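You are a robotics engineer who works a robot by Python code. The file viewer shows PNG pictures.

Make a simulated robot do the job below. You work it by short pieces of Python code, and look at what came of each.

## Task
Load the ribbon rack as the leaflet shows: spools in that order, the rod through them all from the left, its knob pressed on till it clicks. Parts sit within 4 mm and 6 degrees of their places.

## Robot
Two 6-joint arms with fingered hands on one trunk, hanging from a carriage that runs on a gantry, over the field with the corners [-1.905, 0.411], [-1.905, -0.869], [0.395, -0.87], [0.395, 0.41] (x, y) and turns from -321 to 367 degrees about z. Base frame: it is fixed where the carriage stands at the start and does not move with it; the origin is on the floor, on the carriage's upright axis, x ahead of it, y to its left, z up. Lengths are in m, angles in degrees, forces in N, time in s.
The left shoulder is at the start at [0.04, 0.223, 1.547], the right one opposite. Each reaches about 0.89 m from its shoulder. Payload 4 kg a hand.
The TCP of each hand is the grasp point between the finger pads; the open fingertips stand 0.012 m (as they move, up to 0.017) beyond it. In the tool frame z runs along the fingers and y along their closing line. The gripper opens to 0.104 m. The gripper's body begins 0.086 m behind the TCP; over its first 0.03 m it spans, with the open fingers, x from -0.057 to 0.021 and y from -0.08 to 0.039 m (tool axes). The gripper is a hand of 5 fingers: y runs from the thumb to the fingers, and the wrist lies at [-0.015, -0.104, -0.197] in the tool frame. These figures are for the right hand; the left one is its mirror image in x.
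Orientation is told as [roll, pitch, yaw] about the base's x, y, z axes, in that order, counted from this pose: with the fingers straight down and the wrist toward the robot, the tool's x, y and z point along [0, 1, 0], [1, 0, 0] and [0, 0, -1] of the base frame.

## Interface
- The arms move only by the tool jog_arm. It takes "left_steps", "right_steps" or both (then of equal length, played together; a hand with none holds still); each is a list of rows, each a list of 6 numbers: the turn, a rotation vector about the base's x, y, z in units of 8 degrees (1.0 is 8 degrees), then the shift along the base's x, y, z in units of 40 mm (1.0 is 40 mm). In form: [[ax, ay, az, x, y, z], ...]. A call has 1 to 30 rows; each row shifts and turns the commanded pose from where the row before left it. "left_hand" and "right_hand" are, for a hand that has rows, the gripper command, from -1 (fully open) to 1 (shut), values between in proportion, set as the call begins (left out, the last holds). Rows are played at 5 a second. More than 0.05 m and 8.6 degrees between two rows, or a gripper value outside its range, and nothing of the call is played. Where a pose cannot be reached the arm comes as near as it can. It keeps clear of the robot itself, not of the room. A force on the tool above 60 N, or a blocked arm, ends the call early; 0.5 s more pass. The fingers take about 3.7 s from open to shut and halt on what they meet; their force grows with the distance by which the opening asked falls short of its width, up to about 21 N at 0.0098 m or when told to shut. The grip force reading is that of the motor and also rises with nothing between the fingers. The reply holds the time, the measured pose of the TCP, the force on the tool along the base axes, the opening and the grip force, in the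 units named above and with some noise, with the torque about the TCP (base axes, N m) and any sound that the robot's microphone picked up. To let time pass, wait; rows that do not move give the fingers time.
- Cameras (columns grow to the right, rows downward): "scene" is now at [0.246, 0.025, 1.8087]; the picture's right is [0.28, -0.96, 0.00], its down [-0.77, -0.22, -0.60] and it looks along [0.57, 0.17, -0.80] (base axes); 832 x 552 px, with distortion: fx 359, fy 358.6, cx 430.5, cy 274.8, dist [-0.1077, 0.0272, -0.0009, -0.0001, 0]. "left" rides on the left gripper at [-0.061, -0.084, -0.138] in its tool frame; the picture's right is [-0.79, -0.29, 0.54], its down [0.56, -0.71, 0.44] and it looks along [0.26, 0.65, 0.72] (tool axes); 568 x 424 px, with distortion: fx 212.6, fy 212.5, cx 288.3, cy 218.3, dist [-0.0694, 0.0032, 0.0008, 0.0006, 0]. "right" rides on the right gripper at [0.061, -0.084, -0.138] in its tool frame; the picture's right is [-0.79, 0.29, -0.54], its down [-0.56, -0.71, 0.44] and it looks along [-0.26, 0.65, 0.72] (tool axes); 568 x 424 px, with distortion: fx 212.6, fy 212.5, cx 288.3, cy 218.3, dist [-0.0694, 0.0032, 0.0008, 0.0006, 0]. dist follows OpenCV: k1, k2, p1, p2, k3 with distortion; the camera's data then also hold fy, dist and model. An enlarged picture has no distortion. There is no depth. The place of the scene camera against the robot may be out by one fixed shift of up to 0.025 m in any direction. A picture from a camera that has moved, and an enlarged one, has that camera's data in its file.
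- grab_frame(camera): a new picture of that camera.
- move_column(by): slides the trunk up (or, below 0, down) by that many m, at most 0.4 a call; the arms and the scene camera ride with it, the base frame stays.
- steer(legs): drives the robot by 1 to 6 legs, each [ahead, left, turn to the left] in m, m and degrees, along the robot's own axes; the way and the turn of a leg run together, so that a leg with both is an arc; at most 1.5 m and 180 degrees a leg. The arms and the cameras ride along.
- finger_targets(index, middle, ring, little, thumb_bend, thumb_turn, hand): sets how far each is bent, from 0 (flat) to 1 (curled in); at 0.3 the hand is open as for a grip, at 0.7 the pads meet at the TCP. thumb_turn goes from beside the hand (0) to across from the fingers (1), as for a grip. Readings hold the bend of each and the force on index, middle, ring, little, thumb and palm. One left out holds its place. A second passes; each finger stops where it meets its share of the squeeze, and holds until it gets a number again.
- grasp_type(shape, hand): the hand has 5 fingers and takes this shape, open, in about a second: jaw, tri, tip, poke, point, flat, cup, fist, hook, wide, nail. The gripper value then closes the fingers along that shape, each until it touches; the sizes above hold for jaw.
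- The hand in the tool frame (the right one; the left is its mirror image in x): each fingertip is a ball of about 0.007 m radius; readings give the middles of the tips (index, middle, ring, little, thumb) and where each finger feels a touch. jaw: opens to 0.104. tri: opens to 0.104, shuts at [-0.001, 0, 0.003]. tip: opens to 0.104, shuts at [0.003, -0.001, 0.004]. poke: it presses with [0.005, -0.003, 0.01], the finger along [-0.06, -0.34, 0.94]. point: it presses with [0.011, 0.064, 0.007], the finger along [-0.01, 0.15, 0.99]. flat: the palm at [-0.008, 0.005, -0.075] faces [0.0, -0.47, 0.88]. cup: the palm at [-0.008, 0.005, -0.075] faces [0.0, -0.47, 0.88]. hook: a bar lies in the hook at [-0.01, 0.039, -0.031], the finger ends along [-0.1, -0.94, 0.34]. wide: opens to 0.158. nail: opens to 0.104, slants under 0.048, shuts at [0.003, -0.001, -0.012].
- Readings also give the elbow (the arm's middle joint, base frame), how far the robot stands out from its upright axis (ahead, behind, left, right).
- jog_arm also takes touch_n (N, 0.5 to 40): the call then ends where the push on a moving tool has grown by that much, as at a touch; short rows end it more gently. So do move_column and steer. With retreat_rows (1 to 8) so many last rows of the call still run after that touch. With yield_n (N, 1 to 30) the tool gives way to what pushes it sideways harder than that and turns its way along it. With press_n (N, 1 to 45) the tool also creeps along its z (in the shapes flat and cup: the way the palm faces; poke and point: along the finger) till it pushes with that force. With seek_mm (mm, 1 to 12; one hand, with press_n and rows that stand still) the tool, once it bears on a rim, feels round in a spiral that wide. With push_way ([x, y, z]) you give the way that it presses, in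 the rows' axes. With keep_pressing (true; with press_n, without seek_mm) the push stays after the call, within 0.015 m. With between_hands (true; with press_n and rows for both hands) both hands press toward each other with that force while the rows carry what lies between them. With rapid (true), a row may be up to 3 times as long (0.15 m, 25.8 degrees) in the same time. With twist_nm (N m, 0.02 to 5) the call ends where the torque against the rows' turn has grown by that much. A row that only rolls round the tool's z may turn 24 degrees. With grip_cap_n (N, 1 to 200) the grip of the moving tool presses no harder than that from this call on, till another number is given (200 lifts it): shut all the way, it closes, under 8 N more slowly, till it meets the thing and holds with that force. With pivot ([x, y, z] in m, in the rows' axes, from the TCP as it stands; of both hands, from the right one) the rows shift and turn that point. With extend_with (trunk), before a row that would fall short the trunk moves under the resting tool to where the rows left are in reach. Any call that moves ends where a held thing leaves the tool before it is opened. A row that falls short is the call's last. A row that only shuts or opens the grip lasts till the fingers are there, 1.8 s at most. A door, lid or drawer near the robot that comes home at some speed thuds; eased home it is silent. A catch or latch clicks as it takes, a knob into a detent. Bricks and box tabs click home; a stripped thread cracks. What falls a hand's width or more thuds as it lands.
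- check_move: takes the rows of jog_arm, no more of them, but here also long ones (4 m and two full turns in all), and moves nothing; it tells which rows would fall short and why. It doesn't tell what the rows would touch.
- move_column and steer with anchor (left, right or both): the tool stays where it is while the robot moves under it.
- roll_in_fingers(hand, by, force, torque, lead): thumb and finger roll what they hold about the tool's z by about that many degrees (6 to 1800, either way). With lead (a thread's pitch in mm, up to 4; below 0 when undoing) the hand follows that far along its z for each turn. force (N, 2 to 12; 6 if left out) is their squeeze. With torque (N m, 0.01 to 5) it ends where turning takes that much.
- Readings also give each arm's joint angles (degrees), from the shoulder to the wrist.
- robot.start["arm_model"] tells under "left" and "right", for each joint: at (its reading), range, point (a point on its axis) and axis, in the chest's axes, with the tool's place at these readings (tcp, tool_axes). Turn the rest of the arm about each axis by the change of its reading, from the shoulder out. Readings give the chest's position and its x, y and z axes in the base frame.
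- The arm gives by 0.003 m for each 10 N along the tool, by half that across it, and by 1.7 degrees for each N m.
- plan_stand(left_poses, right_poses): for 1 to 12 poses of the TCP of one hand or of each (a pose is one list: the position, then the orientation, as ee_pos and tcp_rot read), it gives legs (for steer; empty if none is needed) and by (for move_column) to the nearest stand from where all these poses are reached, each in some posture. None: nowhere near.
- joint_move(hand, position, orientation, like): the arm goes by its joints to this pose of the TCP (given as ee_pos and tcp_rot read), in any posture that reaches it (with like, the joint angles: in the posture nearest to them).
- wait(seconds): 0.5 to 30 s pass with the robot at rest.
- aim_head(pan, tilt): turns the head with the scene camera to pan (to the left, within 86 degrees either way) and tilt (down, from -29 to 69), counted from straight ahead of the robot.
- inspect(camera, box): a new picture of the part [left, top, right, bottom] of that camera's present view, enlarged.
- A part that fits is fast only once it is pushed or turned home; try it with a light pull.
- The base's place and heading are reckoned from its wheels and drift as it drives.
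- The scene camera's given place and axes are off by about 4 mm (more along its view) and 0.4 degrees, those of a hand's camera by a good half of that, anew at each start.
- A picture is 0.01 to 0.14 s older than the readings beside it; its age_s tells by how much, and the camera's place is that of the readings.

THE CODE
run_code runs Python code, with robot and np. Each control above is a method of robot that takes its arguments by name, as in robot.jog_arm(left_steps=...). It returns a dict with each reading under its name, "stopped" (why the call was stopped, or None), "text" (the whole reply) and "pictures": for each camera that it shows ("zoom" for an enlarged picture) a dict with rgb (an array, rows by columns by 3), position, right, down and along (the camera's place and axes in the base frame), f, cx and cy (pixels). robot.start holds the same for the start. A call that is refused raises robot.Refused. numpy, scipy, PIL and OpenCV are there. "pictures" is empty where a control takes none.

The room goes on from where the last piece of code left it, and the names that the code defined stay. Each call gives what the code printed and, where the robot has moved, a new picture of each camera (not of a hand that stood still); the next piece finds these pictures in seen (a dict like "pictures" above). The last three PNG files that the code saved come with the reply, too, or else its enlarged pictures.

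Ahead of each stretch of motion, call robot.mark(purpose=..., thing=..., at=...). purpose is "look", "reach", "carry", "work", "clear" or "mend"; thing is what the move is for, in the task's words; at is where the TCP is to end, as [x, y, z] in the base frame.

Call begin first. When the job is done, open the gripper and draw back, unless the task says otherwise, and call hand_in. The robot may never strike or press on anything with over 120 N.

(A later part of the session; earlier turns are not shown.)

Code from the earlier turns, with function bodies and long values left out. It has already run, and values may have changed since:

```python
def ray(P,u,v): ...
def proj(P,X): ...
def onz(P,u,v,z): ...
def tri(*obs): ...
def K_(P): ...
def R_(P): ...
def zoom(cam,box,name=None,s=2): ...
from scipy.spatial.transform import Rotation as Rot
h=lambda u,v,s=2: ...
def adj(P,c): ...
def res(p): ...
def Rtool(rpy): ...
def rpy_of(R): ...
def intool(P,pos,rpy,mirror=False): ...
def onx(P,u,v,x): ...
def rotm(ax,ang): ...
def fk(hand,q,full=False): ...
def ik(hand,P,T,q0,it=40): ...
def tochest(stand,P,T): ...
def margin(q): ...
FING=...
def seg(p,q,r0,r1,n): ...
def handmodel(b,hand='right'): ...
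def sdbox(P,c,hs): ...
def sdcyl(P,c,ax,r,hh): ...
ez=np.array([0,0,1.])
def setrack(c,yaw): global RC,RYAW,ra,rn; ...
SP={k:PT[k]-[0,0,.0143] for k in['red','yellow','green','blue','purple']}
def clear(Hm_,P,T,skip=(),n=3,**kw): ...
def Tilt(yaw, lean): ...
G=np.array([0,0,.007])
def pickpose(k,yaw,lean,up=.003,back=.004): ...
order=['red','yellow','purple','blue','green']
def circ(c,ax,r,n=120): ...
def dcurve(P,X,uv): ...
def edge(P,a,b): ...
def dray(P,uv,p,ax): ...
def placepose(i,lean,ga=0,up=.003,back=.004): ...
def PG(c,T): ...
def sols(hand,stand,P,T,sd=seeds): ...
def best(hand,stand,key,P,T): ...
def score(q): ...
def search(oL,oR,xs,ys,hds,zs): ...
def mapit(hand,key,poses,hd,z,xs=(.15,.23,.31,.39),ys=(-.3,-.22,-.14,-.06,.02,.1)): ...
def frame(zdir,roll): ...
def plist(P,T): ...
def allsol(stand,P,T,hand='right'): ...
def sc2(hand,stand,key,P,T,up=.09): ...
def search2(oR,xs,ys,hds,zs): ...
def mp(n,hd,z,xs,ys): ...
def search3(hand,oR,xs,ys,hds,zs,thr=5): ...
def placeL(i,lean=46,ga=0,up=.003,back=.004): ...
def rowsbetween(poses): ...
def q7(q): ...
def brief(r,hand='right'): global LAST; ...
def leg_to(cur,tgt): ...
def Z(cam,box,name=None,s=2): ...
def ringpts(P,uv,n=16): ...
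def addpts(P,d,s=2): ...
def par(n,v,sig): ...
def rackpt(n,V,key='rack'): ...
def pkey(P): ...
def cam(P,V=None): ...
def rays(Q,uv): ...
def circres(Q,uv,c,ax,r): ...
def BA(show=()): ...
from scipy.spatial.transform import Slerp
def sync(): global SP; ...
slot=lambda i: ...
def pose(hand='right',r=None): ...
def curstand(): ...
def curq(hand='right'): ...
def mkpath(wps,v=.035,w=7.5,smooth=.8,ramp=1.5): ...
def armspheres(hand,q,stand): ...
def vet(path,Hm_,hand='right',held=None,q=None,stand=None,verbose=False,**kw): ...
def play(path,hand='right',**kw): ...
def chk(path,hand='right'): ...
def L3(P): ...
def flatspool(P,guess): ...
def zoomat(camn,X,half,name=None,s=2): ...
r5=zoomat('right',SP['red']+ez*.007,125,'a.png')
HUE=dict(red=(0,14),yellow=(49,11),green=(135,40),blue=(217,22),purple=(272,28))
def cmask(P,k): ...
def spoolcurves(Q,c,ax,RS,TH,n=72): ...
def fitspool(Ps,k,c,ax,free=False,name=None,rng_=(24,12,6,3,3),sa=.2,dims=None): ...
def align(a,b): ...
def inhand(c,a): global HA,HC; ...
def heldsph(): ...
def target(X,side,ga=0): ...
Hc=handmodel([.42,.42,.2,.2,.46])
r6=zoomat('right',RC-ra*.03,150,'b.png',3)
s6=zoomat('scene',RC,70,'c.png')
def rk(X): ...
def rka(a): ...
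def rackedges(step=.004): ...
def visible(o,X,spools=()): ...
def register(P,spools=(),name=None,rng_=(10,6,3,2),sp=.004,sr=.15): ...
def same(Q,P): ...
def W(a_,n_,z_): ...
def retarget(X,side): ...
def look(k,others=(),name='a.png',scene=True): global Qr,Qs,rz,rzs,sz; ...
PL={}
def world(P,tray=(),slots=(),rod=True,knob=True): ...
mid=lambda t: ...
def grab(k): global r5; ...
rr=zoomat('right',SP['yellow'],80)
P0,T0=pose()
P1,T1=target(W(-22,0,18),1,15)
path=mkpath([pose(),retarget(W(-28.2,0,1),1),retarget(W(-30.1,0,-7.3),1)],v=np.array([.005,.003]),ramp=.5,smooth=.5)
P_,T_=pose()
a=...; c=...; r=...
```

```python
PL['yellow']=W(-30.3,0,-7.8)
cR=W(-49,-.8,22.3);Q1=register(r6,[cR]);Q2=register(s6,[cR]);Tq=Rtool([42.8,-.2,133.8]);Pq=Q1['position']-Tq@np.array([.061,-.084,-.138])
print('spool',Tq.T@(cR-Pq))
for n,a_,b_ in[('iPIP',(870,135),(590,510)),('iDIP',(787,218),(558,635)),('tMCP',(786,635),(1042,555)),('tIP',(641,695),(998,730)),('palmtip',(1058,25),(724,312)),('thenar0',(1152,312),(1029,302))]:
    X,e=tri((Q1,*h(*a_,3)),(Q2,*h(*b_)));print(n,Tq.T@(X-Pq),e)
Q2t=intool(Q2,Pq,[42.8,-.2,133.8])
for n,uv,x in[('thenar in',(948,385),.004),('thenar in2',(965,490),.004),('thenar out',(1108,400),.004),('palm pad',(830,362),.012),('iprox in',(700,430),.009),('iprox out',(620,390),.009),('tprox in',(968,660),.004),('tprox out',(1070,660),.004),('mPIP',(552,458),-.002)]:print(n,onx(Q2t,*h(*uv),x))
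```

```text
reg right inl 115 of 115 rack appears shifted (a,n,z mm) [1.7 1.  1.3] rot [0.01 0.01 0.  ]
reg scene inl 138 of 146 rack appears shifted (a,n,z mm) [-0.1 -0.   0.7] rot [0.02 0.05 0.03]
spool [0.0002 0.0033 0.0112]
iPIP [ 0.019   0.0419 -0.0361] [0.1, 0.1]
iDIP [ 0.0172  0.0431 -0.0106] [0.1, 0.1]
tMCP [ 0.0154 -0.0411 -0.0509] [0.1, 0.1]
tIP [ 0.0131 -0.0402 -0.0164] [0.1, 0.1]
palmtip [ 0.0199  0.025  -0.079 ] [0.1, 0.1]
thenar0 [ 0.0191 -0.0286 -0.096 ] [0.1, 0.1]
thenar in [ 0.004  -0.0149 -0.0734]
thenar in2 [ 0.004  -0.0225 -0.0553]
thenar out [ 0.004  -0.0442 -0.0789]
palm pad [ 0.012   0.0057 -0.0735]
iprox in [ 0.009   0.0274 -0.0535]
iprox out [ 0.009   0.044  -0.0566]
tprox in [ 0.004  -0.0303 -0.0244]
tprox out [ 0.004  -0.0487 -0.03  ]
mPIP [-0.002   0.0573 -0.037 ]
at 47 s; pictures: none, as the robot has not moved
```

```python
def hand2(state,hand='right',little='curl',ring='flat'):
    F={'i':[[.009,.022,-.078],[.0095,.042,-.036],[.009,.043,-.0106],[.009,.0415,.006]],'m':[[-.01,.03,-.08],[-.01,.057,-.037],[-.01,.052,-.009],[-.01,.043,.006]],'t':[[.002,-.03,-.1],[.003,-.041,-.051],[.0035,-.040,-.016],[.0045,-.0355,.005]]}
    if state=='open':F={'i':[[.009,.022,-.078],[.0095,.043,-.036],[.01,.05,-.011],[.0104,.053,.005]],'m':[[-.01,.03,-.08],[-.01,.062,-.039],[-.01,.061,-.011],[-.0106,.0535,.005]],'t':[[.002,-.03,-.1],[.002,-.043,-.051],[.001,-.05,-.018],[.001,-.052,.004]]}
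    F['r']=[[-.029,.026,-.082],[-.032,.062,-.052],[-.034,.083,-.034],[-.0353,.0964,-.0218]]
    F['l']=[[-.047,.016,-.087],[-.048,.012,-.047],[-.046,-.008,-.048],[-.044,-.014,-.062]] if little=='curl' else [[-.047,.016,-.087],[-.052,.042,-.056],[-.055,.056,-.04],[-.0573,.0657,-.0265]]
    o=[];lab=[]
    for k in 'imrlt':
        P=np.array(F[k]);r=FING[k][1] if k!='t' else [.016,.012,.0095,.008]
        for j in range(3):o.append(seg(P[j],P[j+1],r[j],r[j+1],6));lab+=[k+str(j)]*6
    o.append(seg([.003,-.029,-.09],[.003,-.031,-.068],.018,.017,3));lab+=['thenar']*3
    a_,l_=handmodel([.3]*5);m=np.isin(l_,['palm','wrist','cam']);o.append(a_[m]);lab+=list(l_[m]);o=np.vstack(o)
    if hand=='left':o[:,0]*=-1
    return o,np.array(lab)
Hc=hand2('closed');Ho=hand2('open')
for al in(42,45,48):
    HA=np.array([np.sin(np.radians(al)),0,-np.cos(np.radians(al))]);HC=np.array([.001,.003,.0112])
    print(al,'purple',clear(Hc,*target(W(58.4,0,-7.6),-1)));PL['purple']=W(58.4,0,-7.6)
    print(al,'blue',clear(Hc,*target(W(30.3,0,-7.6),-1)));PL['blue']=W(30.3,0,-7.6)
    for ga in(-8,0,8):print(al,ga,'green',clear(Hc,*target(W(0,0,-7.6),-1,ga),n=4))
    del PL['purple'],PL['blue']
for j,k in enumerate(order):
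    if j<2:continue
    for yw in range(-30,100,10):
        P,T=pickpose(k,yw,-47,up=.003,back=.003);q=best('right',curstand(),(k,0),P,T);q2=best('right',curstand(),(k,0),P+ez*.04,T)
        print(k,yw,None if q is None else np.round(q),None if q2 is None else np.round(q2),[x for x in clear(Ho,P,T,tray=order[j+1:],n=4) if x[1] not in('table','trayfloor')][:2])
print(clear(Ho,P,T,skip=('i2','m2','t2')))
```

```text
42 purple [(4.5, 'upR', 'm2'), (11.1, 'in_yellow', 'i0'), (20.8, 'rails', 'i2')]
42 blue [(3.3, 'in_yellow', 'i0'), (5.6, 'in_purple', 'm2'), (10.9, 'in_red', 'i0')]
42 -8 green [(-2.5, 'in_yellow', 'i2'), (0.8, 'upL', 'i0'), (3.1, 'in_red', 'i0'), (7.5, 'in_blue', 'm2')]
42 0 green [(-2.5, 'in_yellow', 'i2'), (2.3, 'upL', 'thenar'), (3.1, 'in_red', 'i0'), (7.5, 'in_blue', 'm2')]
42 8 green [(-2.4, 'in_yellow', 'i2'), (-0.6, 'upL', 'thenar'), (3.1, 'in_red', 'i0'), (7.5, 'in_blue', 'm2')]
45 purple [(4.0, 'upR', 'm2'), (15.0, 'in_yellow', 'i0'), (21.2, 'rails', 'i2')]
45 blue [(5.0, 'in_yellow', 'i0'), (5.1, 'in_purple', 'm2'), (14.8, 'in_red', 'i0')]
45 -8 green [(-2.4, 'in_yellow', 'i2'), (4.7, 'in_red', 'i0'), (5.0, 'upL', 'i0'), (7.0, 'in_blue', 'm2')]
45 0 green [(-2.4, 'in_yellow', 'i2'), (4.8, 'in_red', 'i0'), (6.5, 'upL', 'thenar'), (7.0, 'in_blue', 'm2')]
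45 8 green [(-2.3, 'in_yellow', 'i2'), (3.4, 'upL', 'thenar'), (4.8, 'in_red', 'i0'), (7.0, 'in_blue', 'm2')]
48 purple [(3.4, 'upR', 'm2'), (19.0, 'in_yellow', 'i0'), (21.7, 'rails', 'i2')]
48 blue [(4.6, 'in_purple', 'm2'), (6.9, 'in_yellow', 'i0'), (18.8, 'in_red', 'i0')]
48 -8 green [(-2.3, 'in_yellow', 'i2'), (6.4, 'in_blue', 'm2'), (6.4, 'in_red', 'i0'), (9.2, 'upL', 'i0')]
48 0 green [(-2.2, 'in_yellow', 'i2'), (6.4, 'in_blue', 'm2'), (6.4, 'in_red', 'i0'), (10.6, 'upL', 'thenar')]
48 8 green [(-2.2, 'in_yellow', 'i2'), (6.4, 'in_blue', 'm2'), (6.4, 'in_red', 'i0'), (7.5, 'upL', 'thenar')]
purple -30 [  4.  24.  81. -33. -84. 153.] [  4.  27.  87. -30. -90. 149.] [(-9.9, 'rod', 'l0'), (35.6, 'rimR', 'r2')]
purple -20 [ -2.  28.  86. -30. -77. 149.] [ -3.  31.  93. -26. -83. 147.] [(-15.9, 'rod', 'r2'), (36.3, 'rimR', 'palm')]
purple -10 [ -9.  32.  90. -26. -69. 147.] [-10.  37.  97. -21. -75. 146.] [(-13.2, 'rod', 'l0'), (35.1, 'rimR', 'palm')]
purple 0 [-15.  38.  92. -22. -59. 147.] [-17.  44.  99. -16. -65. 147.] [(-12.8, 'rod', 'l0'), (35.9, 'rimR', 'palm')]
purple 10 [-20.  44.  92. -19. -48. 147.] [-25.  52.  99. -14. -53. 150.] [(-10.6, 'rod', 'l1'), (38.3, 'rimR', 'palm')]
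purple 20 [-25.  49.  90. -18. -36. 149.] [-32.  60.  97. -15. -40. 158.] [(-9.1, 'rod', 'l1'), (40.7, 'rimR', 'palm')]
purple 30 [-28.  54.  85. -21. -22. 152.] None [(-6.1, 'rod', 'l1'), (43.4, 'rimR', 'palm')]
purple 40 None None [(-1.5, 'rod', 'l2'), (46.6, 'rimR', 'palm')]
purple 50 [-27.  58.  81.  20.  -2. 105.] None [(4.8, 'rod', 'l2'), (50.5, 'rimR', 'palm')]
purple 60 None None [(11.6, 'rod', 't2'), (49.7, 'blue', 'i2')]
purple 70 None None [(9.8, 'rod', 't2'), (32.7, 'blue', 'r2')]
purple 80 None None [(8.5, 'rod', 't2'), (15.0, 'blue', 'r2')]
purple 90 [ 25.  55.  29. 110. -72. -35.] [ 11.  62.  47. 119. -66. -25.] [(0.3, 'blue', 'r2'), (8.5, 'rod', 't2')]
blue -30 [ 37.  23.  30. -43. -62. 157.] [ 34.  25.  42. -38. -69. 150.] [(15.1, 'rimL', 't2'), (53.2, 'leaflet', 't2')]
blue -20 [ 28.  26.  43. -37. -58. 148.] [ 27.  27.  53. -32. -64. 142.] [(23.2, 'rimL', 't2'), (61.2, 'leaflet', 't2')]
blue -10 [ 22.  29.  50. -31. -51. 140.] [ 21.  31.  60. -26. -58. 135.] [(31.9, 'rimL', 't2'), (64.5, 'green', 'r2')]
blue 0 [ 18.  32.  55. -24. -43. 133.] [ 16.  35.  64. -18. -50. 128.] [(36.5, 'rimL', 'i2'), (71.7, 'green', 'r2')]
blue 10 [ 14.  35.  57. -15. -35. 123.] [ 12.  38.  66.  -9. -42. 120.] [(28.0, 'rimL', 'i2'), (66.1, 'leaflet', 'i2')]
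blue 20 [ 13.  38.  57.  -1. -27. 108.] [ 10.  42.  66.   3. -34. 108.] [(20.3, 'rimL', 'i2'), (58.2, 'leaflet', 'i2')]
blue 30 [ 13.  41.  57.  22. -22.  83.] [ 10.  45.  65.  22. -28.  89.] [(13.9, 'rimL', 'i2'), (51.0, 'leaflet', 'i2')]
blue 40 [ 16.  45.  54.  54. -23.  48.] [ 12.  49.  62.  48. -26.  60.] [(9.5, 'rimL', 'i2'), (44.6, 'leaflet', 'i2')]
blue 50 [ 27.  48.  39.  84. -32.   9.] [ 19.  51.  53.  76. -32.  26.] [(-6.3, 'rimL', 'r2'), (39.2, 'leaflet', 'i2')]
blue 60 None None [(-3.9, 'rimL', 'm2'), (22.3, 'leaflet', 'r2')]
blue 70 None None [(-7.6, 'rimL', 'm2'), (5.2, 'leaflet', 'r2')]
blue 80 None None [(-6.9, 'leaflet', 'r2'), (-5.9, 'rimL', 'm2')]
blue 90 None None [(-15.5, 'leaflet', 'r2'), (-3.1, 'rimL', 'm2')]
green -30 [  1.  44.  62. -14. -64. 157.] [ -3.  49.  71.  -8. -70. 156.] [(8.5, 'rod', 'l2'), (22.6, 'knob', 'm1')]
green -20 [ -7.  48.  66. -11. -55. 156.] [-13.  55.  75.  -4. -60. 157.] [(11.1, 'knob', 'r2'), (19.7, 'rod', 'l2')]
green -10 [-14.  52.  67. -10. -43. 156.] [-22.  61.  76.  -3. -48. 161.] [(-4.8, 'knob', 'r2'), (8.4, 'rimF', 'r2')]
green 0 [-19.  56.  65. -11. -31. 158.] [-30.  66.  74.  -6. -34. 166.] [(-15.4, 'knob', 'r2'), (-1.5, 'rimF', 'r2')]
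green 10 [-21.  58.  59. -17. -16. 161.] None [(-13.1, 'knob', 'r1'), (-7.4, 'rimF', 'r2')]
green 20 None None [(-7.4, 'knob', 'r1'), (-7.4, 'rimF', 'r2')]
green 30 [-19.  65.  60.  87.  -4.  51.] None [(-7.4, 'rimF', 'r2'), (1.4, 'knob', 'r0')]
green 40 None None [(-7.4, 'rimF', 'r2'), (-0.8, 'knob', 'l0')]
green 50 None None [(-6.6, 'knob', 'l0'), (-3.9, 'rimF', 'r2')]
green 60 None None [(-3.5, 'knob', 'l0'), (4.9, 'rimF', 'r2')]
green 70 None None [(-3.9, 'knob', 'l2'), (14.6, 'rimF', 'r1')]
green 80 None None [(2.4, 'knob', 'l2'), (14.7, 'rimF', 'l0')]
green 90 None None [(15.3, 'rimF', 'l0'), (15.5, 'knob', 'l2')]
[(4.1, 'trayfloor', 'r2'), (7.6, 'table', 'r2'), (15.3, 'rimF', 'l0')]
at 47 s; pictures: none, as the robot has not moved
```

```python
P_,T_=pose();Hs=hand2('open',little='flat')
print([clear(Hs,P_+ez*d,T_,n=1) for d in(0,.005,.01,.02,.03)])
robot.mark(purpose='clear',thing='yellow spool',at=L3(P_+ez*.04))
r=robot.move_column(by=0.04);brief(r);print(r['right_fingertips'])
```

```text
[[(3.1, 'upR', 'l0')], [(6.4, 'upR', 'l0')], [(9.8, 'upR', 'l0')], [(12.9, 'in_yellow', 't2')], [(16.1, 'in_yellow', 't2')]]
stopped: None t 47.8
   ee_pos [0.5006, 0.3403, 0.8638]
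   tcp_rot [36.5, -15.1, 135.6]
   force [0.5, -1.0, -0.2]
   moment [0.0, 0.01, 0.0]
   grip_width 0.0942
   bend [0.34, 0.34, 0.0, 0.01, 0.33, 0.98]
   finger forces [0.1, 0.0, 0.0, 0.0, 0.0, 0.0]
   joint angles [21.0, 31.0, 0.0, 79.3, 87.3, -77.8, -29.3]
   base [0.344, -0.2546, 104.3] [0.3458, -0.2548, 1.2607]
[[0.0098, 0.054, 0.0042], [-0.0099, 0.0527, 0.0045], [-0.035, 0.0996, -0.027], [-0.0595, 0.0743, -0.0345], [-0.0007, -0.0552, 0.003]]
at 48 s; pictures: scene, right, left
```

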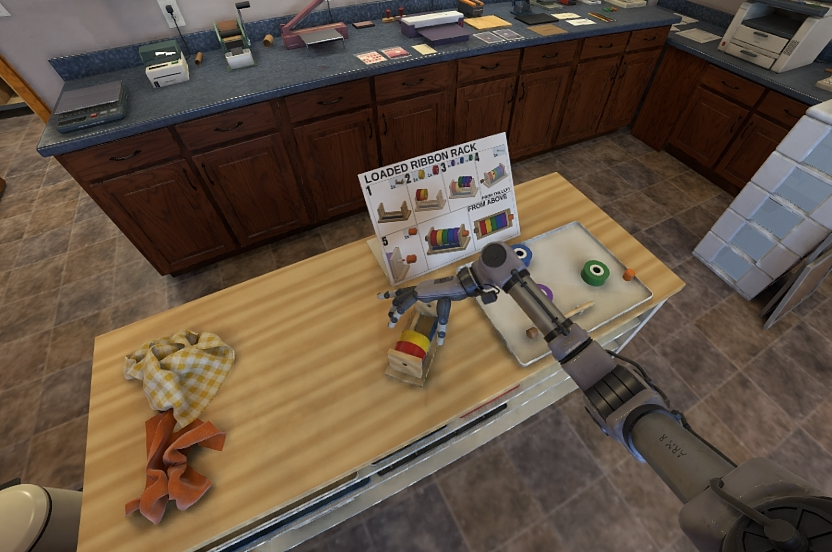

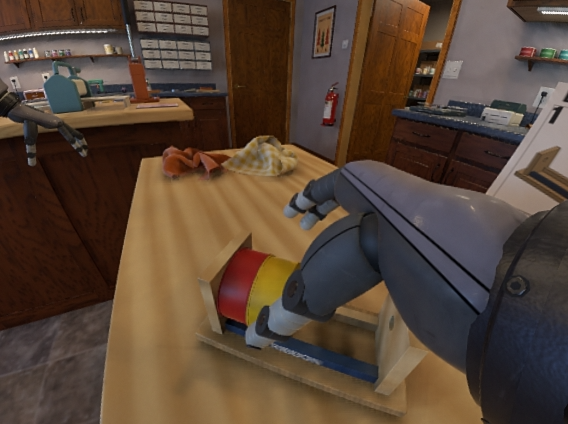

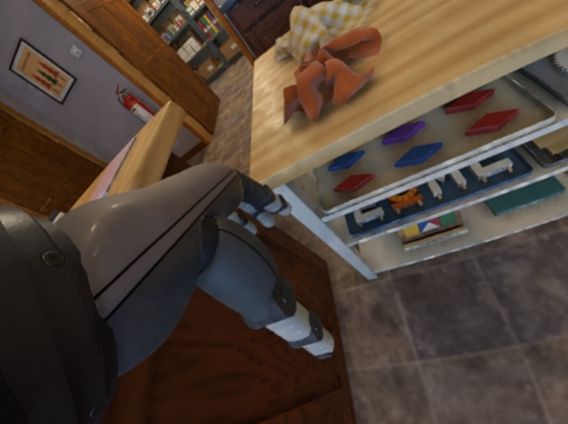

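```python
def hand3(state):
    o,lab=hand2(state,little='flat');keep=~np.char.startswith(lab,'l')&~np.char.startswith(lab,'r');o=[o[keep]];lab=list(lab[keep])
    for k,P in(('r',[[-.029,.026,-.082],[-.032,.063,-.054],[-.034,.085,-.038],[-.035,.0996,-.027]]),('l',[[-.047,.016,-.087],[-.053,.045,-.060],[-.057,.061,-.046],[-.0595,.0743,-.0345]])):
        for j in range(3):o.append(seg(P[j],P[j+1],FING[k][1][j],FING[k][1][j+1],6));lab+=[k+str(j)]*6
    return np.vstack(o),np.array(lab)
Ho=hand3('open');Hc=hand3('closed')
def pickA(k,yaw,al=43.5,be=3,up=.002,back=.0045):
    y=np.array([np.cos(np.radians(yaw)),np.sin(np.radians(yaw)),0]);hd=np.cross(y,ez);T=rotm(hd,be)@Tilt(yaw,-al)
    return SP[k]+ez*up+hd*back-T@G-y*.002,T
for k in SP:SP[k][2]=.7783
for j,k,ys in[(2,'purple',(16,20,24,28,32)),(3,'blue',(20,30,38)),(4,'green',(-30,-25,-20,-15))]:
    for yw in ys:
        P,T=pickA(k,yw);q=best('right',curstand(),(k,0),P,T);q2=best('right',curstand(),(k,0),P+ez*.045,T)
        print(k,yw,None if q is None else np.round(q),None if q2 is None else np.round(q2),[x for x in clear(Ho,P,T,tray=order[j+1:],n=5) if x[1] not in('table',)][:3])
def jpath(qa,qb,n,hand='right'):
    s_=curstand();Rz=rotm(ez,s_[2]);o=[]
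    for t in np.linspace(0,1,n):
        p,T=fk(hand,qa+(qb-qa)*t);o.append((Rz@p+[s_[0],s_[1],s_[3]],Rz@T))
    return o
P,T=pickA('purple',27);P0,T0=pose()
A_=(P0+ez*.045+ra*.02-rn*.01,T0);B_=(P+ez*.075+np.array([-.01,.025,0]),T)
qa=ik('right',*tochest(curstand(),*A_),curq())[0];qb=best('right',curstand(),('purple',0),*B_);print(qa,qb)
for p,t in jpath(qa,qb,7):print(p,np.round(rpy_of(t)))
```

```text
purple 16 [-18.  40.  84. -24. -39. 141.] [-23.  47.  93. -17. -46. 142.] [(-4.1, 'rod', 'l1'), (1.8, 'trayfloor', 'l2'), (43.7, 'rimR', 'palm')]
purple 20 [-20.  42.  83. -23. -35. 141.] [-25.  50.  93. -17. -41. 143.] [(-0.5, 'rod', 'l1'), (1.8, 'trayfloor', 'l2'), (41.9, 'green', 'r2')]
purple 24 [-21.  43.  82. -23. -30. 141.] [-27.  52.  91. -17. -36. 145.] [(1.8, 'trayfloor', 'l2'), (2.9, 'rod', 'l0'), (40.6, 'green', 'r2')]
purple 28 [-22.  45.  81. -23. -25. 141.] [-28.  54.  90. -18. -30. 146.] [(1.8, 'trayfloor', 'l2'), (6.0, 'rod', 'l0'), (40.6, 'green', 'r2')]
purple 32 [-22.  46.  79. -23. -19. 140.] [-30.  56.  88. -20. -25. 148.] [(1.8, 'trayfloor', 'l2'), (9.3, 'rod', 'l0'), (41.8, 'green', 'r2')]
blue 20 [ 17.  34.  46. -13. -22. 112.] [ 12.  38.  60.  -5. -31. 108.] [(1.8, 'trayfloor', 'l2'), (22.3, 'rimL', 'i2'), (60.2, 'leaflet', 'i2')]
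blue 30 [ 17.  37.  47.  14. -17.  82.] [ 12.  41.  59.  14. -25.  88.] [(1.8, 'trayfloor', 'l2'), (16.0, 'rimL', 'i2'), (53.3, 'leaflet', 'i2')]
blue 38 [ 19.  40.  47.  44. -18.  49.] [ 13.  44.  58.  36. -23.  64.] [(1.8, 'trayfloor', 'l2'), (12.3, 'rimL', 'i2'), (48.3, 'leaflet', 'i2')]
green -30 [  7.  39.  51. -21. -60. 154.] [  2.  44.  63. -14. -68. 151.] [(1.8, 'trayfloor', 'l2'), (14.7, 'rimR', 'l2'), (25.3, 'knob', 'm1')]
green -25 [  3.  41.  54. -19. -56. 153.] [ -2.  46.  65. -12. -64. 151.] [(1.8, 'trayfloor', 'l2'), (17.2, 'rimR', 'l2'), (21.1, 'knob', 'm1')]
green -20 [ -0.  43.  56. -18. -51. 152.] [ -6.  48.  67. -10. -59. 151.] [(1.8, 'trayfloor', 'l2'), (16.2, 'knob', 'r2'), (19.8, 'rimR', 'l2')]
green -15 [ -4.  44.  57. -17. -47. 151.] [-10.  51.  69.  -9. -54. 151.] [(1.8, 'trayfloor', 'l2'), (8.0, 'knob', 'r2'), (16.8, 'rimF', 'r2')]
[ 22.3513  36.1073  82.2578  91.5323 -79.274  -25.0222] [-24.3215  55.0345  93.7453  -9.9941 -36.5521 137.996 ]
[0.522  0.3468 0.9088] [ 36. -15. 136.]
[0.5966 0.3445 0.8449] [ 37.   7. 110.]
[0.6766 0.3415 0.8054] [29. 17. 83.]
[0.7521 0.3401 0.7933] [22. 14. 58.]
[0.8094 0.3413 0.8059] [24.  6. 40.]
[0.8365 0.3432 0.8332] [32. -1. 30.]
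[0.8292 0.3406 0.8604] [43. -3. 27.]
at 48 s; pictures: none, as the robot has not moved
```

```python
P,T=pickA('purple',30)
B_=(P+ez*.08+np.array([-.015,.025,0]),T)
sl=Slerp([0,1],Rot.from_matrix([T0,T]))
path=mkpath([(P0,T0),A_,(np.array([.68,.37,.905]),mid(.62)),B_,(P+ez*.04,T)],v=np.array([.025,.035,.035,.02]),smooth=1.2)
vet(path,Ho,tray=order[2:],verbose=True);chk(path)
```

```text
rows 21 hand [(21.3, 'in_yellow', 't2', 0), (24.2, 'purple', 'm2', 21), (26.5, 'in_yellow', 't2', 1)] arm (102.7, 'rimR', 'arm', 21)
 q end [-28.  54.  88. -19. -27. 146.] min margin 26 max q6 -21 max dq 18 ik err 0.2
[[ 21.  31.  79.  88. -78. -29.   0.]
 [ 21.  32.  80.  88. -78. -29.   0.]
 [ 22.  34.  81.  90. -79. -27.   0.]
 [ 21.  37.  83.  92. -77. -24.   0.]
 [ 17.  40.  86.  93. -70. -20.   0.]
 [ 13.  44.  89.  94. -62. -15.   0.]
 [  8.  47.  93.  94. -54.  -9.   0.]
 [  3.  50.  96.  93. -46.  -3.   0.]
 [ -1.  53.  98.  89. -38.   6.   0.]
 [ -6.  55. 101.  81. -31.  18.   0.]
 [ -9.  55. 103.  69. -26.  33.   0.]
 [-12.  55. 103.  53. -23.  50.   0.]
 [-15.  54. 103.  38. -22.  67.   0.]
 [-18.  54. 101.  23. -21.  85.   0.]
 [-21.  55.  99.   9. -21. 103.   0.]
 [-23.  56.  97.  -2. -23. 119.   0.]
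 [-25.  57.  96.  -8. -26. 130.   0.]
 [-26.  58.  95. -10. -31. 136.   0.]
 [-27.  57.  93. -11. -32. 140.   0.]
 [-27.  56.  91. -14. -30. 142.   0.]
 [-28.  54.  89. -18. -28. 145.   0.]
 [-28.  54.  88. -19. -27. 146.   0.]]
every row is in reach
at 48 s; pictures: scene
```

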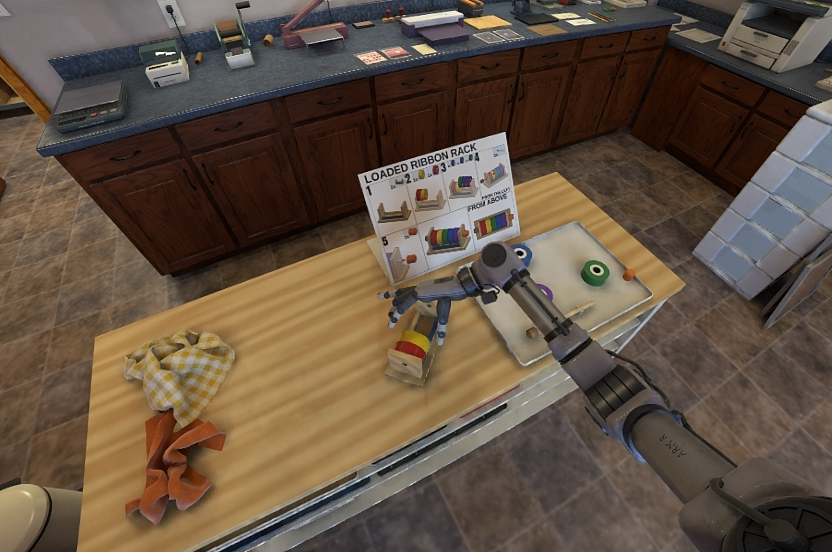

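```python
robot.mark(purpose='reach',thing='purple spool',at=L3(P))
r=play(path);print(path[-1][0],r['right_fingertips'])
r7=zoomat('right',SP['purple']+ez*.007,110);cP=fitspool([r7],'purple',SP['purple'],ez,sa=1e-4,name='a.png')[0];print(cP,SP['purple'])
```

```text
stopped: None t 52.4
   ee_pos [0.8391, 0.3135, 0.8248]
   tcp_rot [43.4, -3.0, 30.1]
   force [0.8, 0.2, -1.1]
   moment [-0.01, -0.02, 0.03]
   grip_width 0.0942
   bend [0.34, 0.34, 0.0, 0.0, 0.33, 0.98]
   finger forces [0.0, 0.1, 0.0, 0.1, 0.1, 0.0]
   joint angles [-28.7, 54.0, 0.0, 88.0, -19.4, -26.9, 146.2]
   base [0.344, -0.2546, 104.3] [0.3457, -0.2547, 1.2607]
   > right joints allow a turn about the tool's z of: [110.0, -10.0]
[0.8397 0.3157 0.8254] [[0.0098, 0.054, 0.0042], [-0.0099, 0.0527, 0.0045], [-0.0346, 0.098, -0.0244], [-0.0591, 0.075, -0.0359], [-0.0007, -0.0552, 0.003]]
purple inl 85 of 87 rms 0.58 
[0.8378 0.3255 0.7789] [0.837  0.3249 0.7783]
at 52 s; pictures: scene, right, a.png
```

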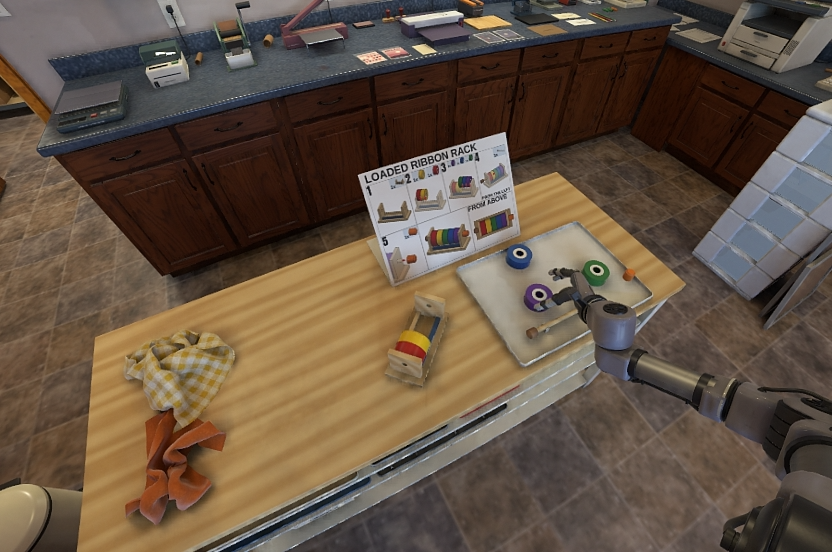

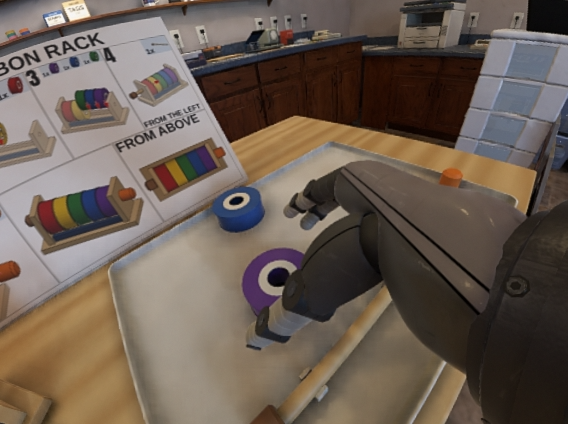

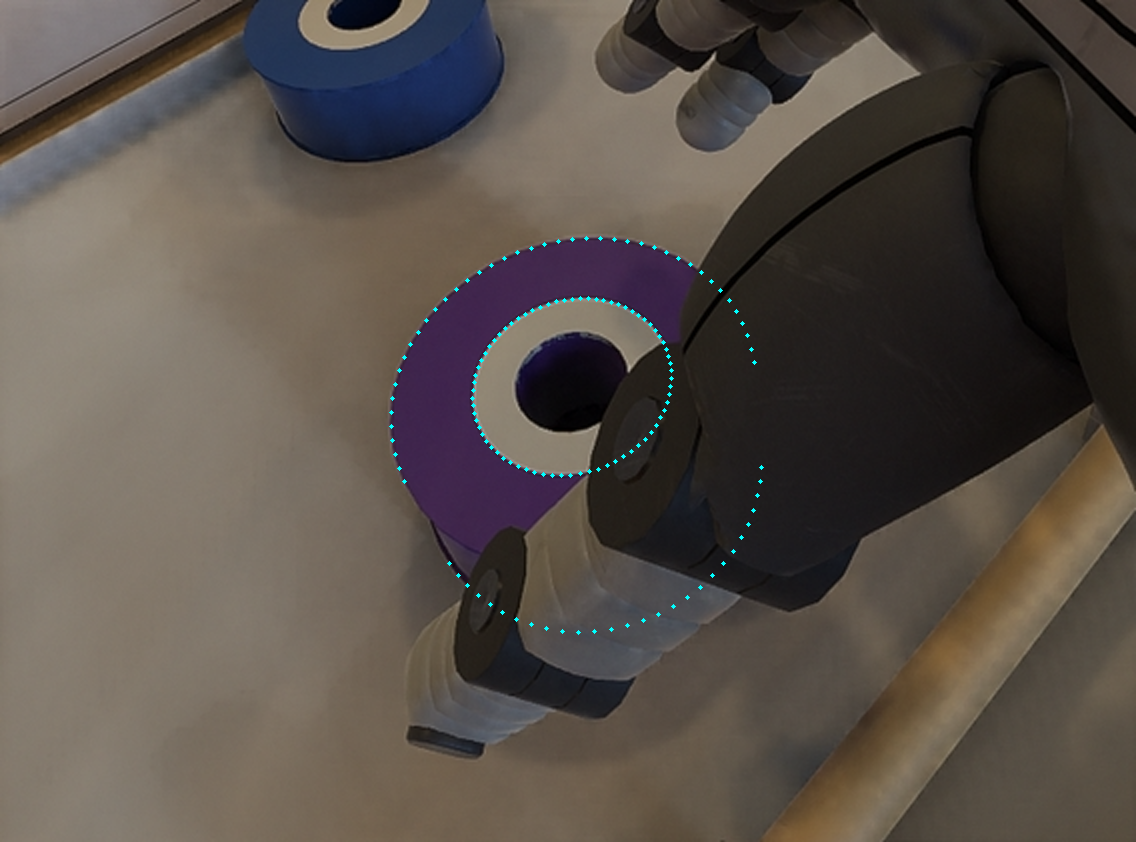

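```python
CO=np.array([.061,-.084,-.138])
def campose(Pz):
    T_=pose()[1];return np.array(Pz['position'])-T_@CO,T_
print(campose(r7)[0],pose()[0])
def descend(k,yw,c,**kw):
    global r,rr
    SP[k]=c.copy();P,T=pickA(k,yw,**kw)
    r=play(mkpath([campose(r7),(P,T)],v=.008,ramp=.5),touch_n=3);print(P)
    rr=zoomat('right',SP[k],90);c,a=fitspool([rr],k,SP[k],ez,name='a.png');P_,T_=campose(rr);d=T_.T@(c-P_)-T.T@(SP[k]-P);print('offset from plan',T_@d)
    return r['stopped'] is None and np.linalg.norm(d)<.003
if descend('purple',30,cP):grab('purple')
```

```text
[0.8405 0.3131 0.825 ] [0.8391 0.3135 0.8248]
stopped: None t 54.5
   ee_pos [0.8356, 0.3201, 0.7863]
   tcp_rot [43.3, -2.9, 30.0]
   force [-0.2, -0.2, 0.3]
   moment [0.0, -0.02, 0.0]
   grip_width 0.0942
   bend [0.34, 0.34, 0.0, 0.0, 0.33, 0.98]
   finger forces [0.1, 0.0, 0.1, 0.1, 0.0, 0.0]
   joint angles [-21.2, 45.2, 0.0, 80.4, -21.0, -22.6, 137.7]
   base [0.344, -0.2546, 104.3] [0.3459, -0.2547, 1.2607]
   > right joints allow a turn about the tool's z of: [130.0, 0.0]
[0.8405 0.3163 0.7859]
purple inl 87 of 114 rms 0.58 
offset from plan [ 0.0027 -0.0022 -0.0002]
at 54 s; pictures: scene, right, a.png
```

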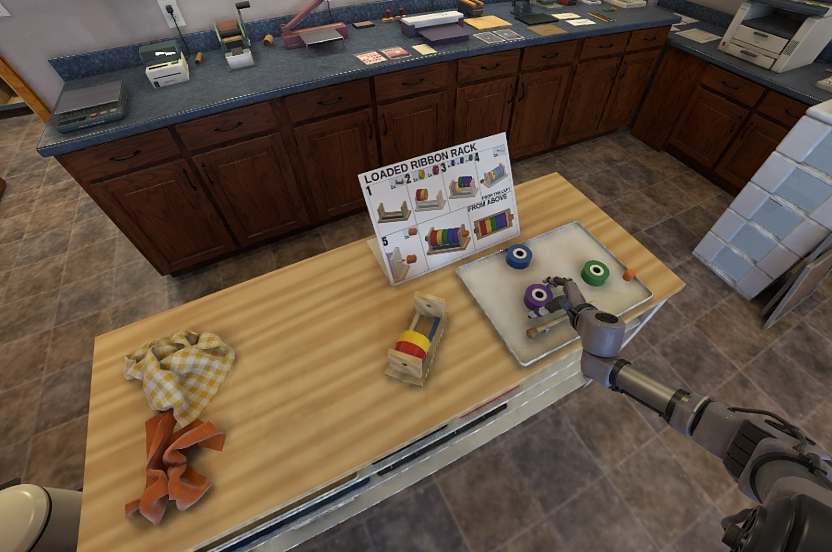

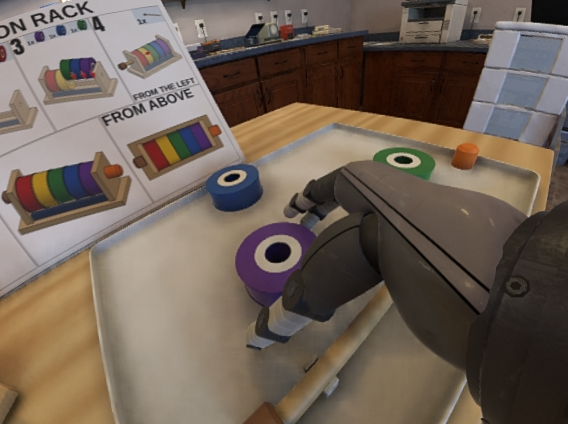

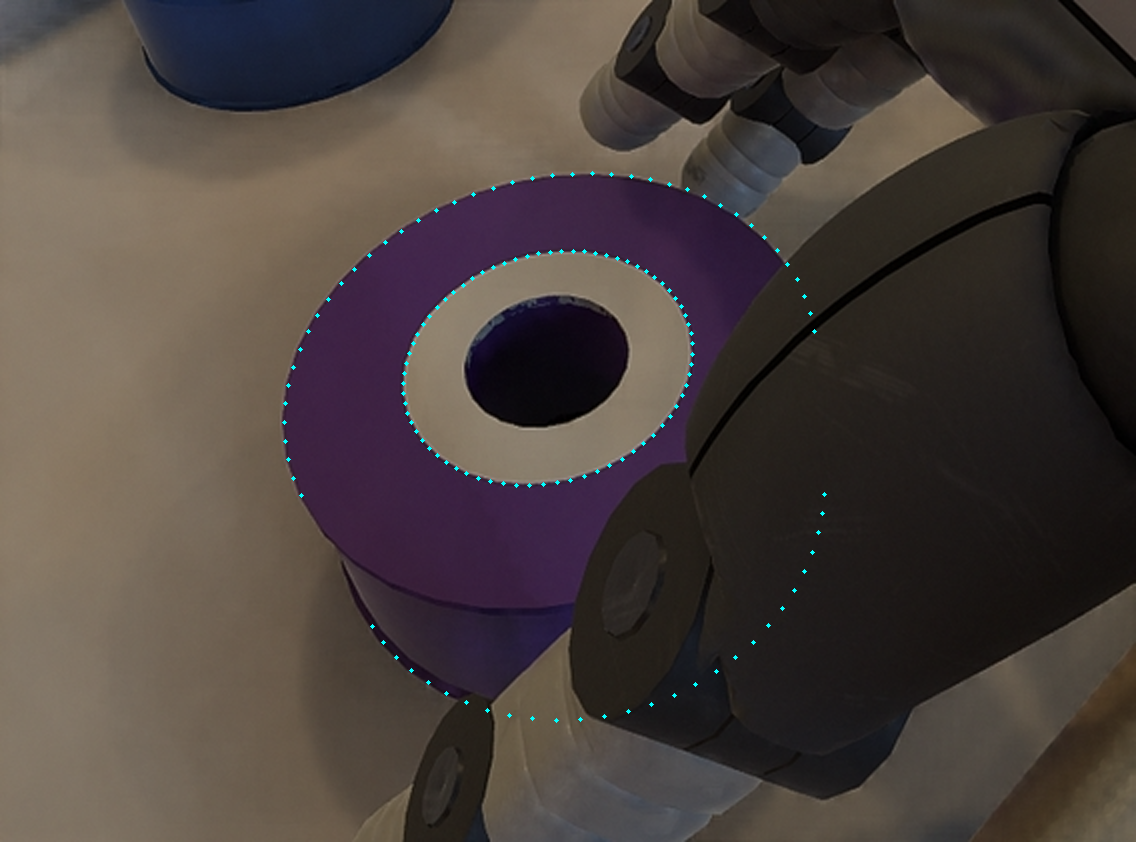

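```python
grab('purple')
P_,T_=campose(r5);c,a=fitspool([r5],'purple',SP['purple'],ez);HC,HA=T_.T@(c-P_),T_.T@a;print(HC,HA)
BIAS=ra*.002+ez*.001
print(clear(Hc,*target(W(58.4,0,-7.6),-1)))
P0,T0=pose();P1,T1=target(W(44,0,24)+BIAS,-1)
sl=Slerp([0,1],Rot.from_matrix([T0,T1]))
path=mkpath([(P0,T0),(P0+ez*.05+np.array([-.005,.01,0]),T0),(np.array([.76,.37,.90]),mid(.3)),(P1+ez*.07-rn*.02+ra*.01,mid(.97)),(P1,T1)],v=np.array([.022,.035,.035,.02]),smooth=1.2,w=8)
vet(path,Hc,held=heldsph(),tray=order[3:],verbose=True);chk(path)
```

```text
stopped: None t 55.7
   ee_pos [0.8357, 0.3199, 0.7862]
   tcp_rot [43.3, -2.9, 30.0]
   force [0.1, 0.0, -0.2]
   moment [-0.02, 0.0, -0.01]
   grip_width 0.0654
   bend [0.55, 0.55, 0.0, 0.0, 0.35, 0.98]
   finger forces [3.9, 2.7, 0.0, 0.0, 6.1, 0.0]
   joint angles [-21.2, 45.3, 0.0, 80.4, -20.9, -22.6, 137.7]
   base [0.344, -0.2546, 104.3] [0.3458, -0.2547, 1.2607]
   > left_mean force: [0.12, 0.12, 0.19]
   > right_mean force: [-0.12, 0.25, 0.27]
   > right_touch: [[0.008, 0.0208, 0.0041], [-0.0093, 0.0209, 0.0059], -, -, [-0.0002, -0.0468, -0.004]]
[[0.008, 0.0261, 0.0053], [-0.0099, 0.0258, 0.0046], [-0.0346, 0.098, -0.0244], [-0.0591, 0.075, -0.0359], [-0.001, -0.0534, 0.0033]] 7.0
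[ 0.0596 -0.0839 -0.1394]
purple inl 4 of 7 rms 0.09 
[0.8381 0.3166 0.7882] [-0.1765  0.2265  0.9579]
in hand [-0.0016  0.0006 -0.0042] [ 0.8644  0.0089 -0.5026]
purple inl 4 of 7 rms 0.09 
[-0.0001  0.0005 -0.0028] [ 0.8644  0.0089 -0.5026]
[(-0.2, 'upR', 'm2'), (12.7, 'rails', 't2'), (21.8, 'base', 'i2')]
rows 22 hand [(2.8, 'trayfloor', 'l2', 0), (6.9, 'upR', 'm2', 21), (8.6, 'upR', 'm2', 22)] arm (68.0, 'rimR', 'arm', 0)
 q end [ 12.   8.  99.   4. -65. -39.] min margin 31 max q6 -23 max dq 13 ik err 0.1
 held [(0.7, 'trayfloor'), (7.9, 'trayfloor'), (27.5, 'trayfloor'), (47.6, 'trayfloor'), (61.9, 'trayfloor'), (74.1, 'trayfloor'), (86.2, 'trayfloor'), (98.3, 'trayfloor'), (100.2, 'rimN'), (96.3, 'rimN'), (93.7, 'upR'), (77.2, 'upR'), (61.1, 'upR'), (47.2, 'upR'), (37.1, 'upR'), (31.1, 'upR'), (28.0, 'upR'), (29.1, 'upR'), (22.4, 'upR'), (8.6, 'upR'), (9.1, 'upR'), (11.7, 'upR'), (12.7, 'upR')]
[[-21.  45.  80. -21. -23. 137.   0.]
 [-22.  46.  82. -19. -24. 137.   0.]
 [-23.  49.  86. -16. -27. 137.   0.]
 [-25.  52.  90. -14. -30. 136.   0.]
 [-24.  54.  92. -11. -31. 129.   0.]
 [-23.  54.  95.  -8. -32. 118.   0.]
 [-20.  54.  98.  -4. -34. 106.   0.]
 [-17.  54. 100.   1. -36.  93.   0.]
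 [-14.  52. 102.   5. -39.  80.   0.]
 [-12.  49. 104.   7. -41.  67.   0.]
 [ -9.  46. 106.  10. -44.  54.   0.]
 [ -6.  43. 108.  12. -48.  41.   0.]
 [ -3.  39. 109.  13. -52.  29.   0.]
 [  0.  35. 110.  14. -56.  17.   0.]
 [  4.  31. 110.  14. -61.   5.   0.]
 [  7.  26. 111.  14. -65.  -6.   0.]
 [  9.  21. 110.  12. -70. -16.   0.]
 [ 12.  17. 110.  10. -74. -26.   0.]
 [ 13.  13. 108.   8. -74. -33.   0.]
 [ 13.  11. 106.   7. -72. -35.   0.]
 [ 13.  10. 103.   5. -69. -37.   0.]
 [ 12.   8. 100.   4. -66. -38.   0.]
 [ 12.   8.  99.   4. -65. -39.   0.]]
every row is in reach
at 56 s; pictures: scene, right, a.png
```

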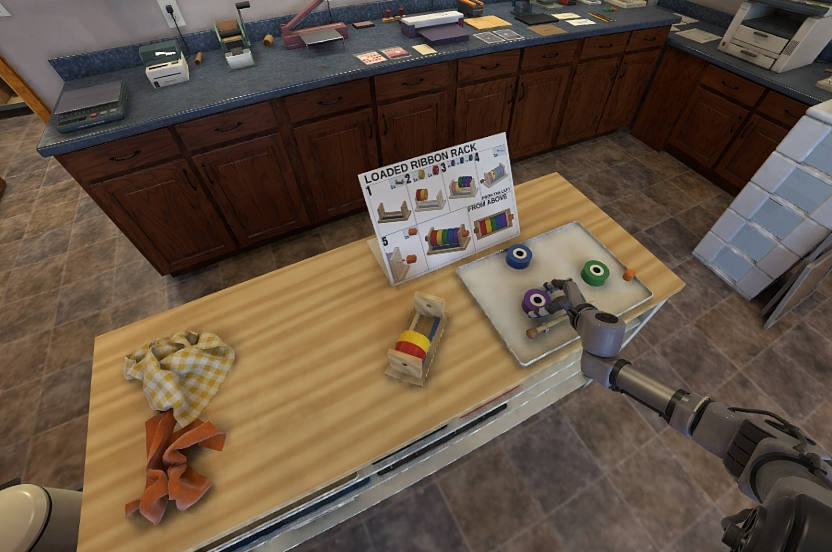

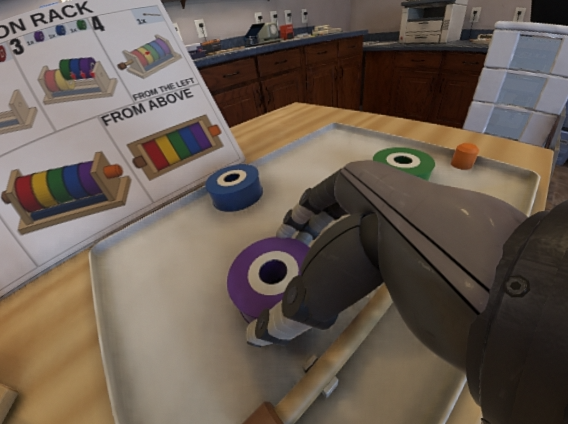

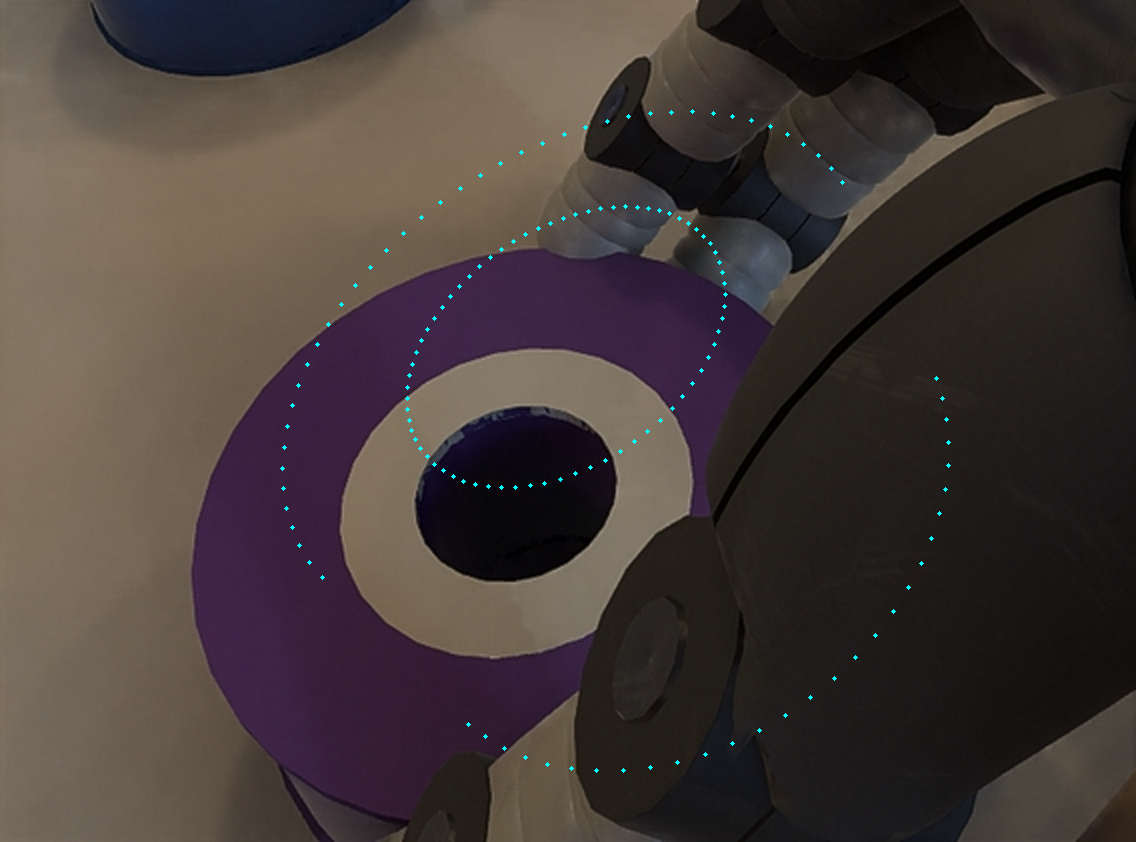

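```python
r=robot.finger_targets(hand='right',thumb_bend=.65);brief(r);print(r['right_fingertips'],r['right_gripper_force'])
def refit(k,name='a.png'):
    global HC,HA,r5
    f=np.array(LAST['right_fingertips']);y=(f[0,1]+f[1,1])/4+f[4,1]/2;P_,T_=pose();g=P_+T_@np.array([0,y,.010])
    r5=zoomat('right',g,85);c,a=fitspool([r5],k,g,ez,name=name,rng_=(40,24,12,6,3,3));P_,T_=campose(r5);HC,HA=T_.T@(c-P_),T_.T@a;print(c,a,'in hand',HC,HA)
refit('purple')
```

```text
stopped: None t 56.6
   ee_pos [0.8356, 0.3197, 0.7864]
   tcp_rot [43.3, -2.9, 30.0]
   force [0.5, -0.1, 1.7]
   moment [-0.02, -0.04, 0.02]
   grip_width 0.0642
   bend [0.56, 0.57, 0.0, 0.0, 0.41, 0.98]
   finger forces [7.8, 8.7, 0.1, 0.0, 17.0, 0.1]
   joint angles [-21.3, 45.3, 0.0, 80.5, -21.0, -22.7, 137.7]
   base [0.344, -0.2546, 104.3] [0.3458, -0.2548, 1.2607]
   > left_mean force: [-0.02, 0.03, 0.13]
   > right_mean force: [0.07, -0.23, 0.72]
   > right_touch: [[0.0081, 0.02, 0.0038], [-0.0087, 0.0199, 0.0059], -, -, [0.001, -0.0471, -0.0044]]
[[0.0079, 0.025, 0.0055], [-0.0102, 0.024, 0.0054], [-0.0346, 0.098, -0.0244], [-0.0591, 0.075, -0.0359], [0.0006, -0.0538, 0.0028]] 16.8
purple inl 70 of 91 rms 0.62 
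[0.8206 0.3132 0.7797] [0.0123 0.0132 0.9998] in hand [-0.0012 -0.0164  0.0068] [ 0.6881  0.0678 -0.7225]
at 57 s; pictures: scene, a.png
```

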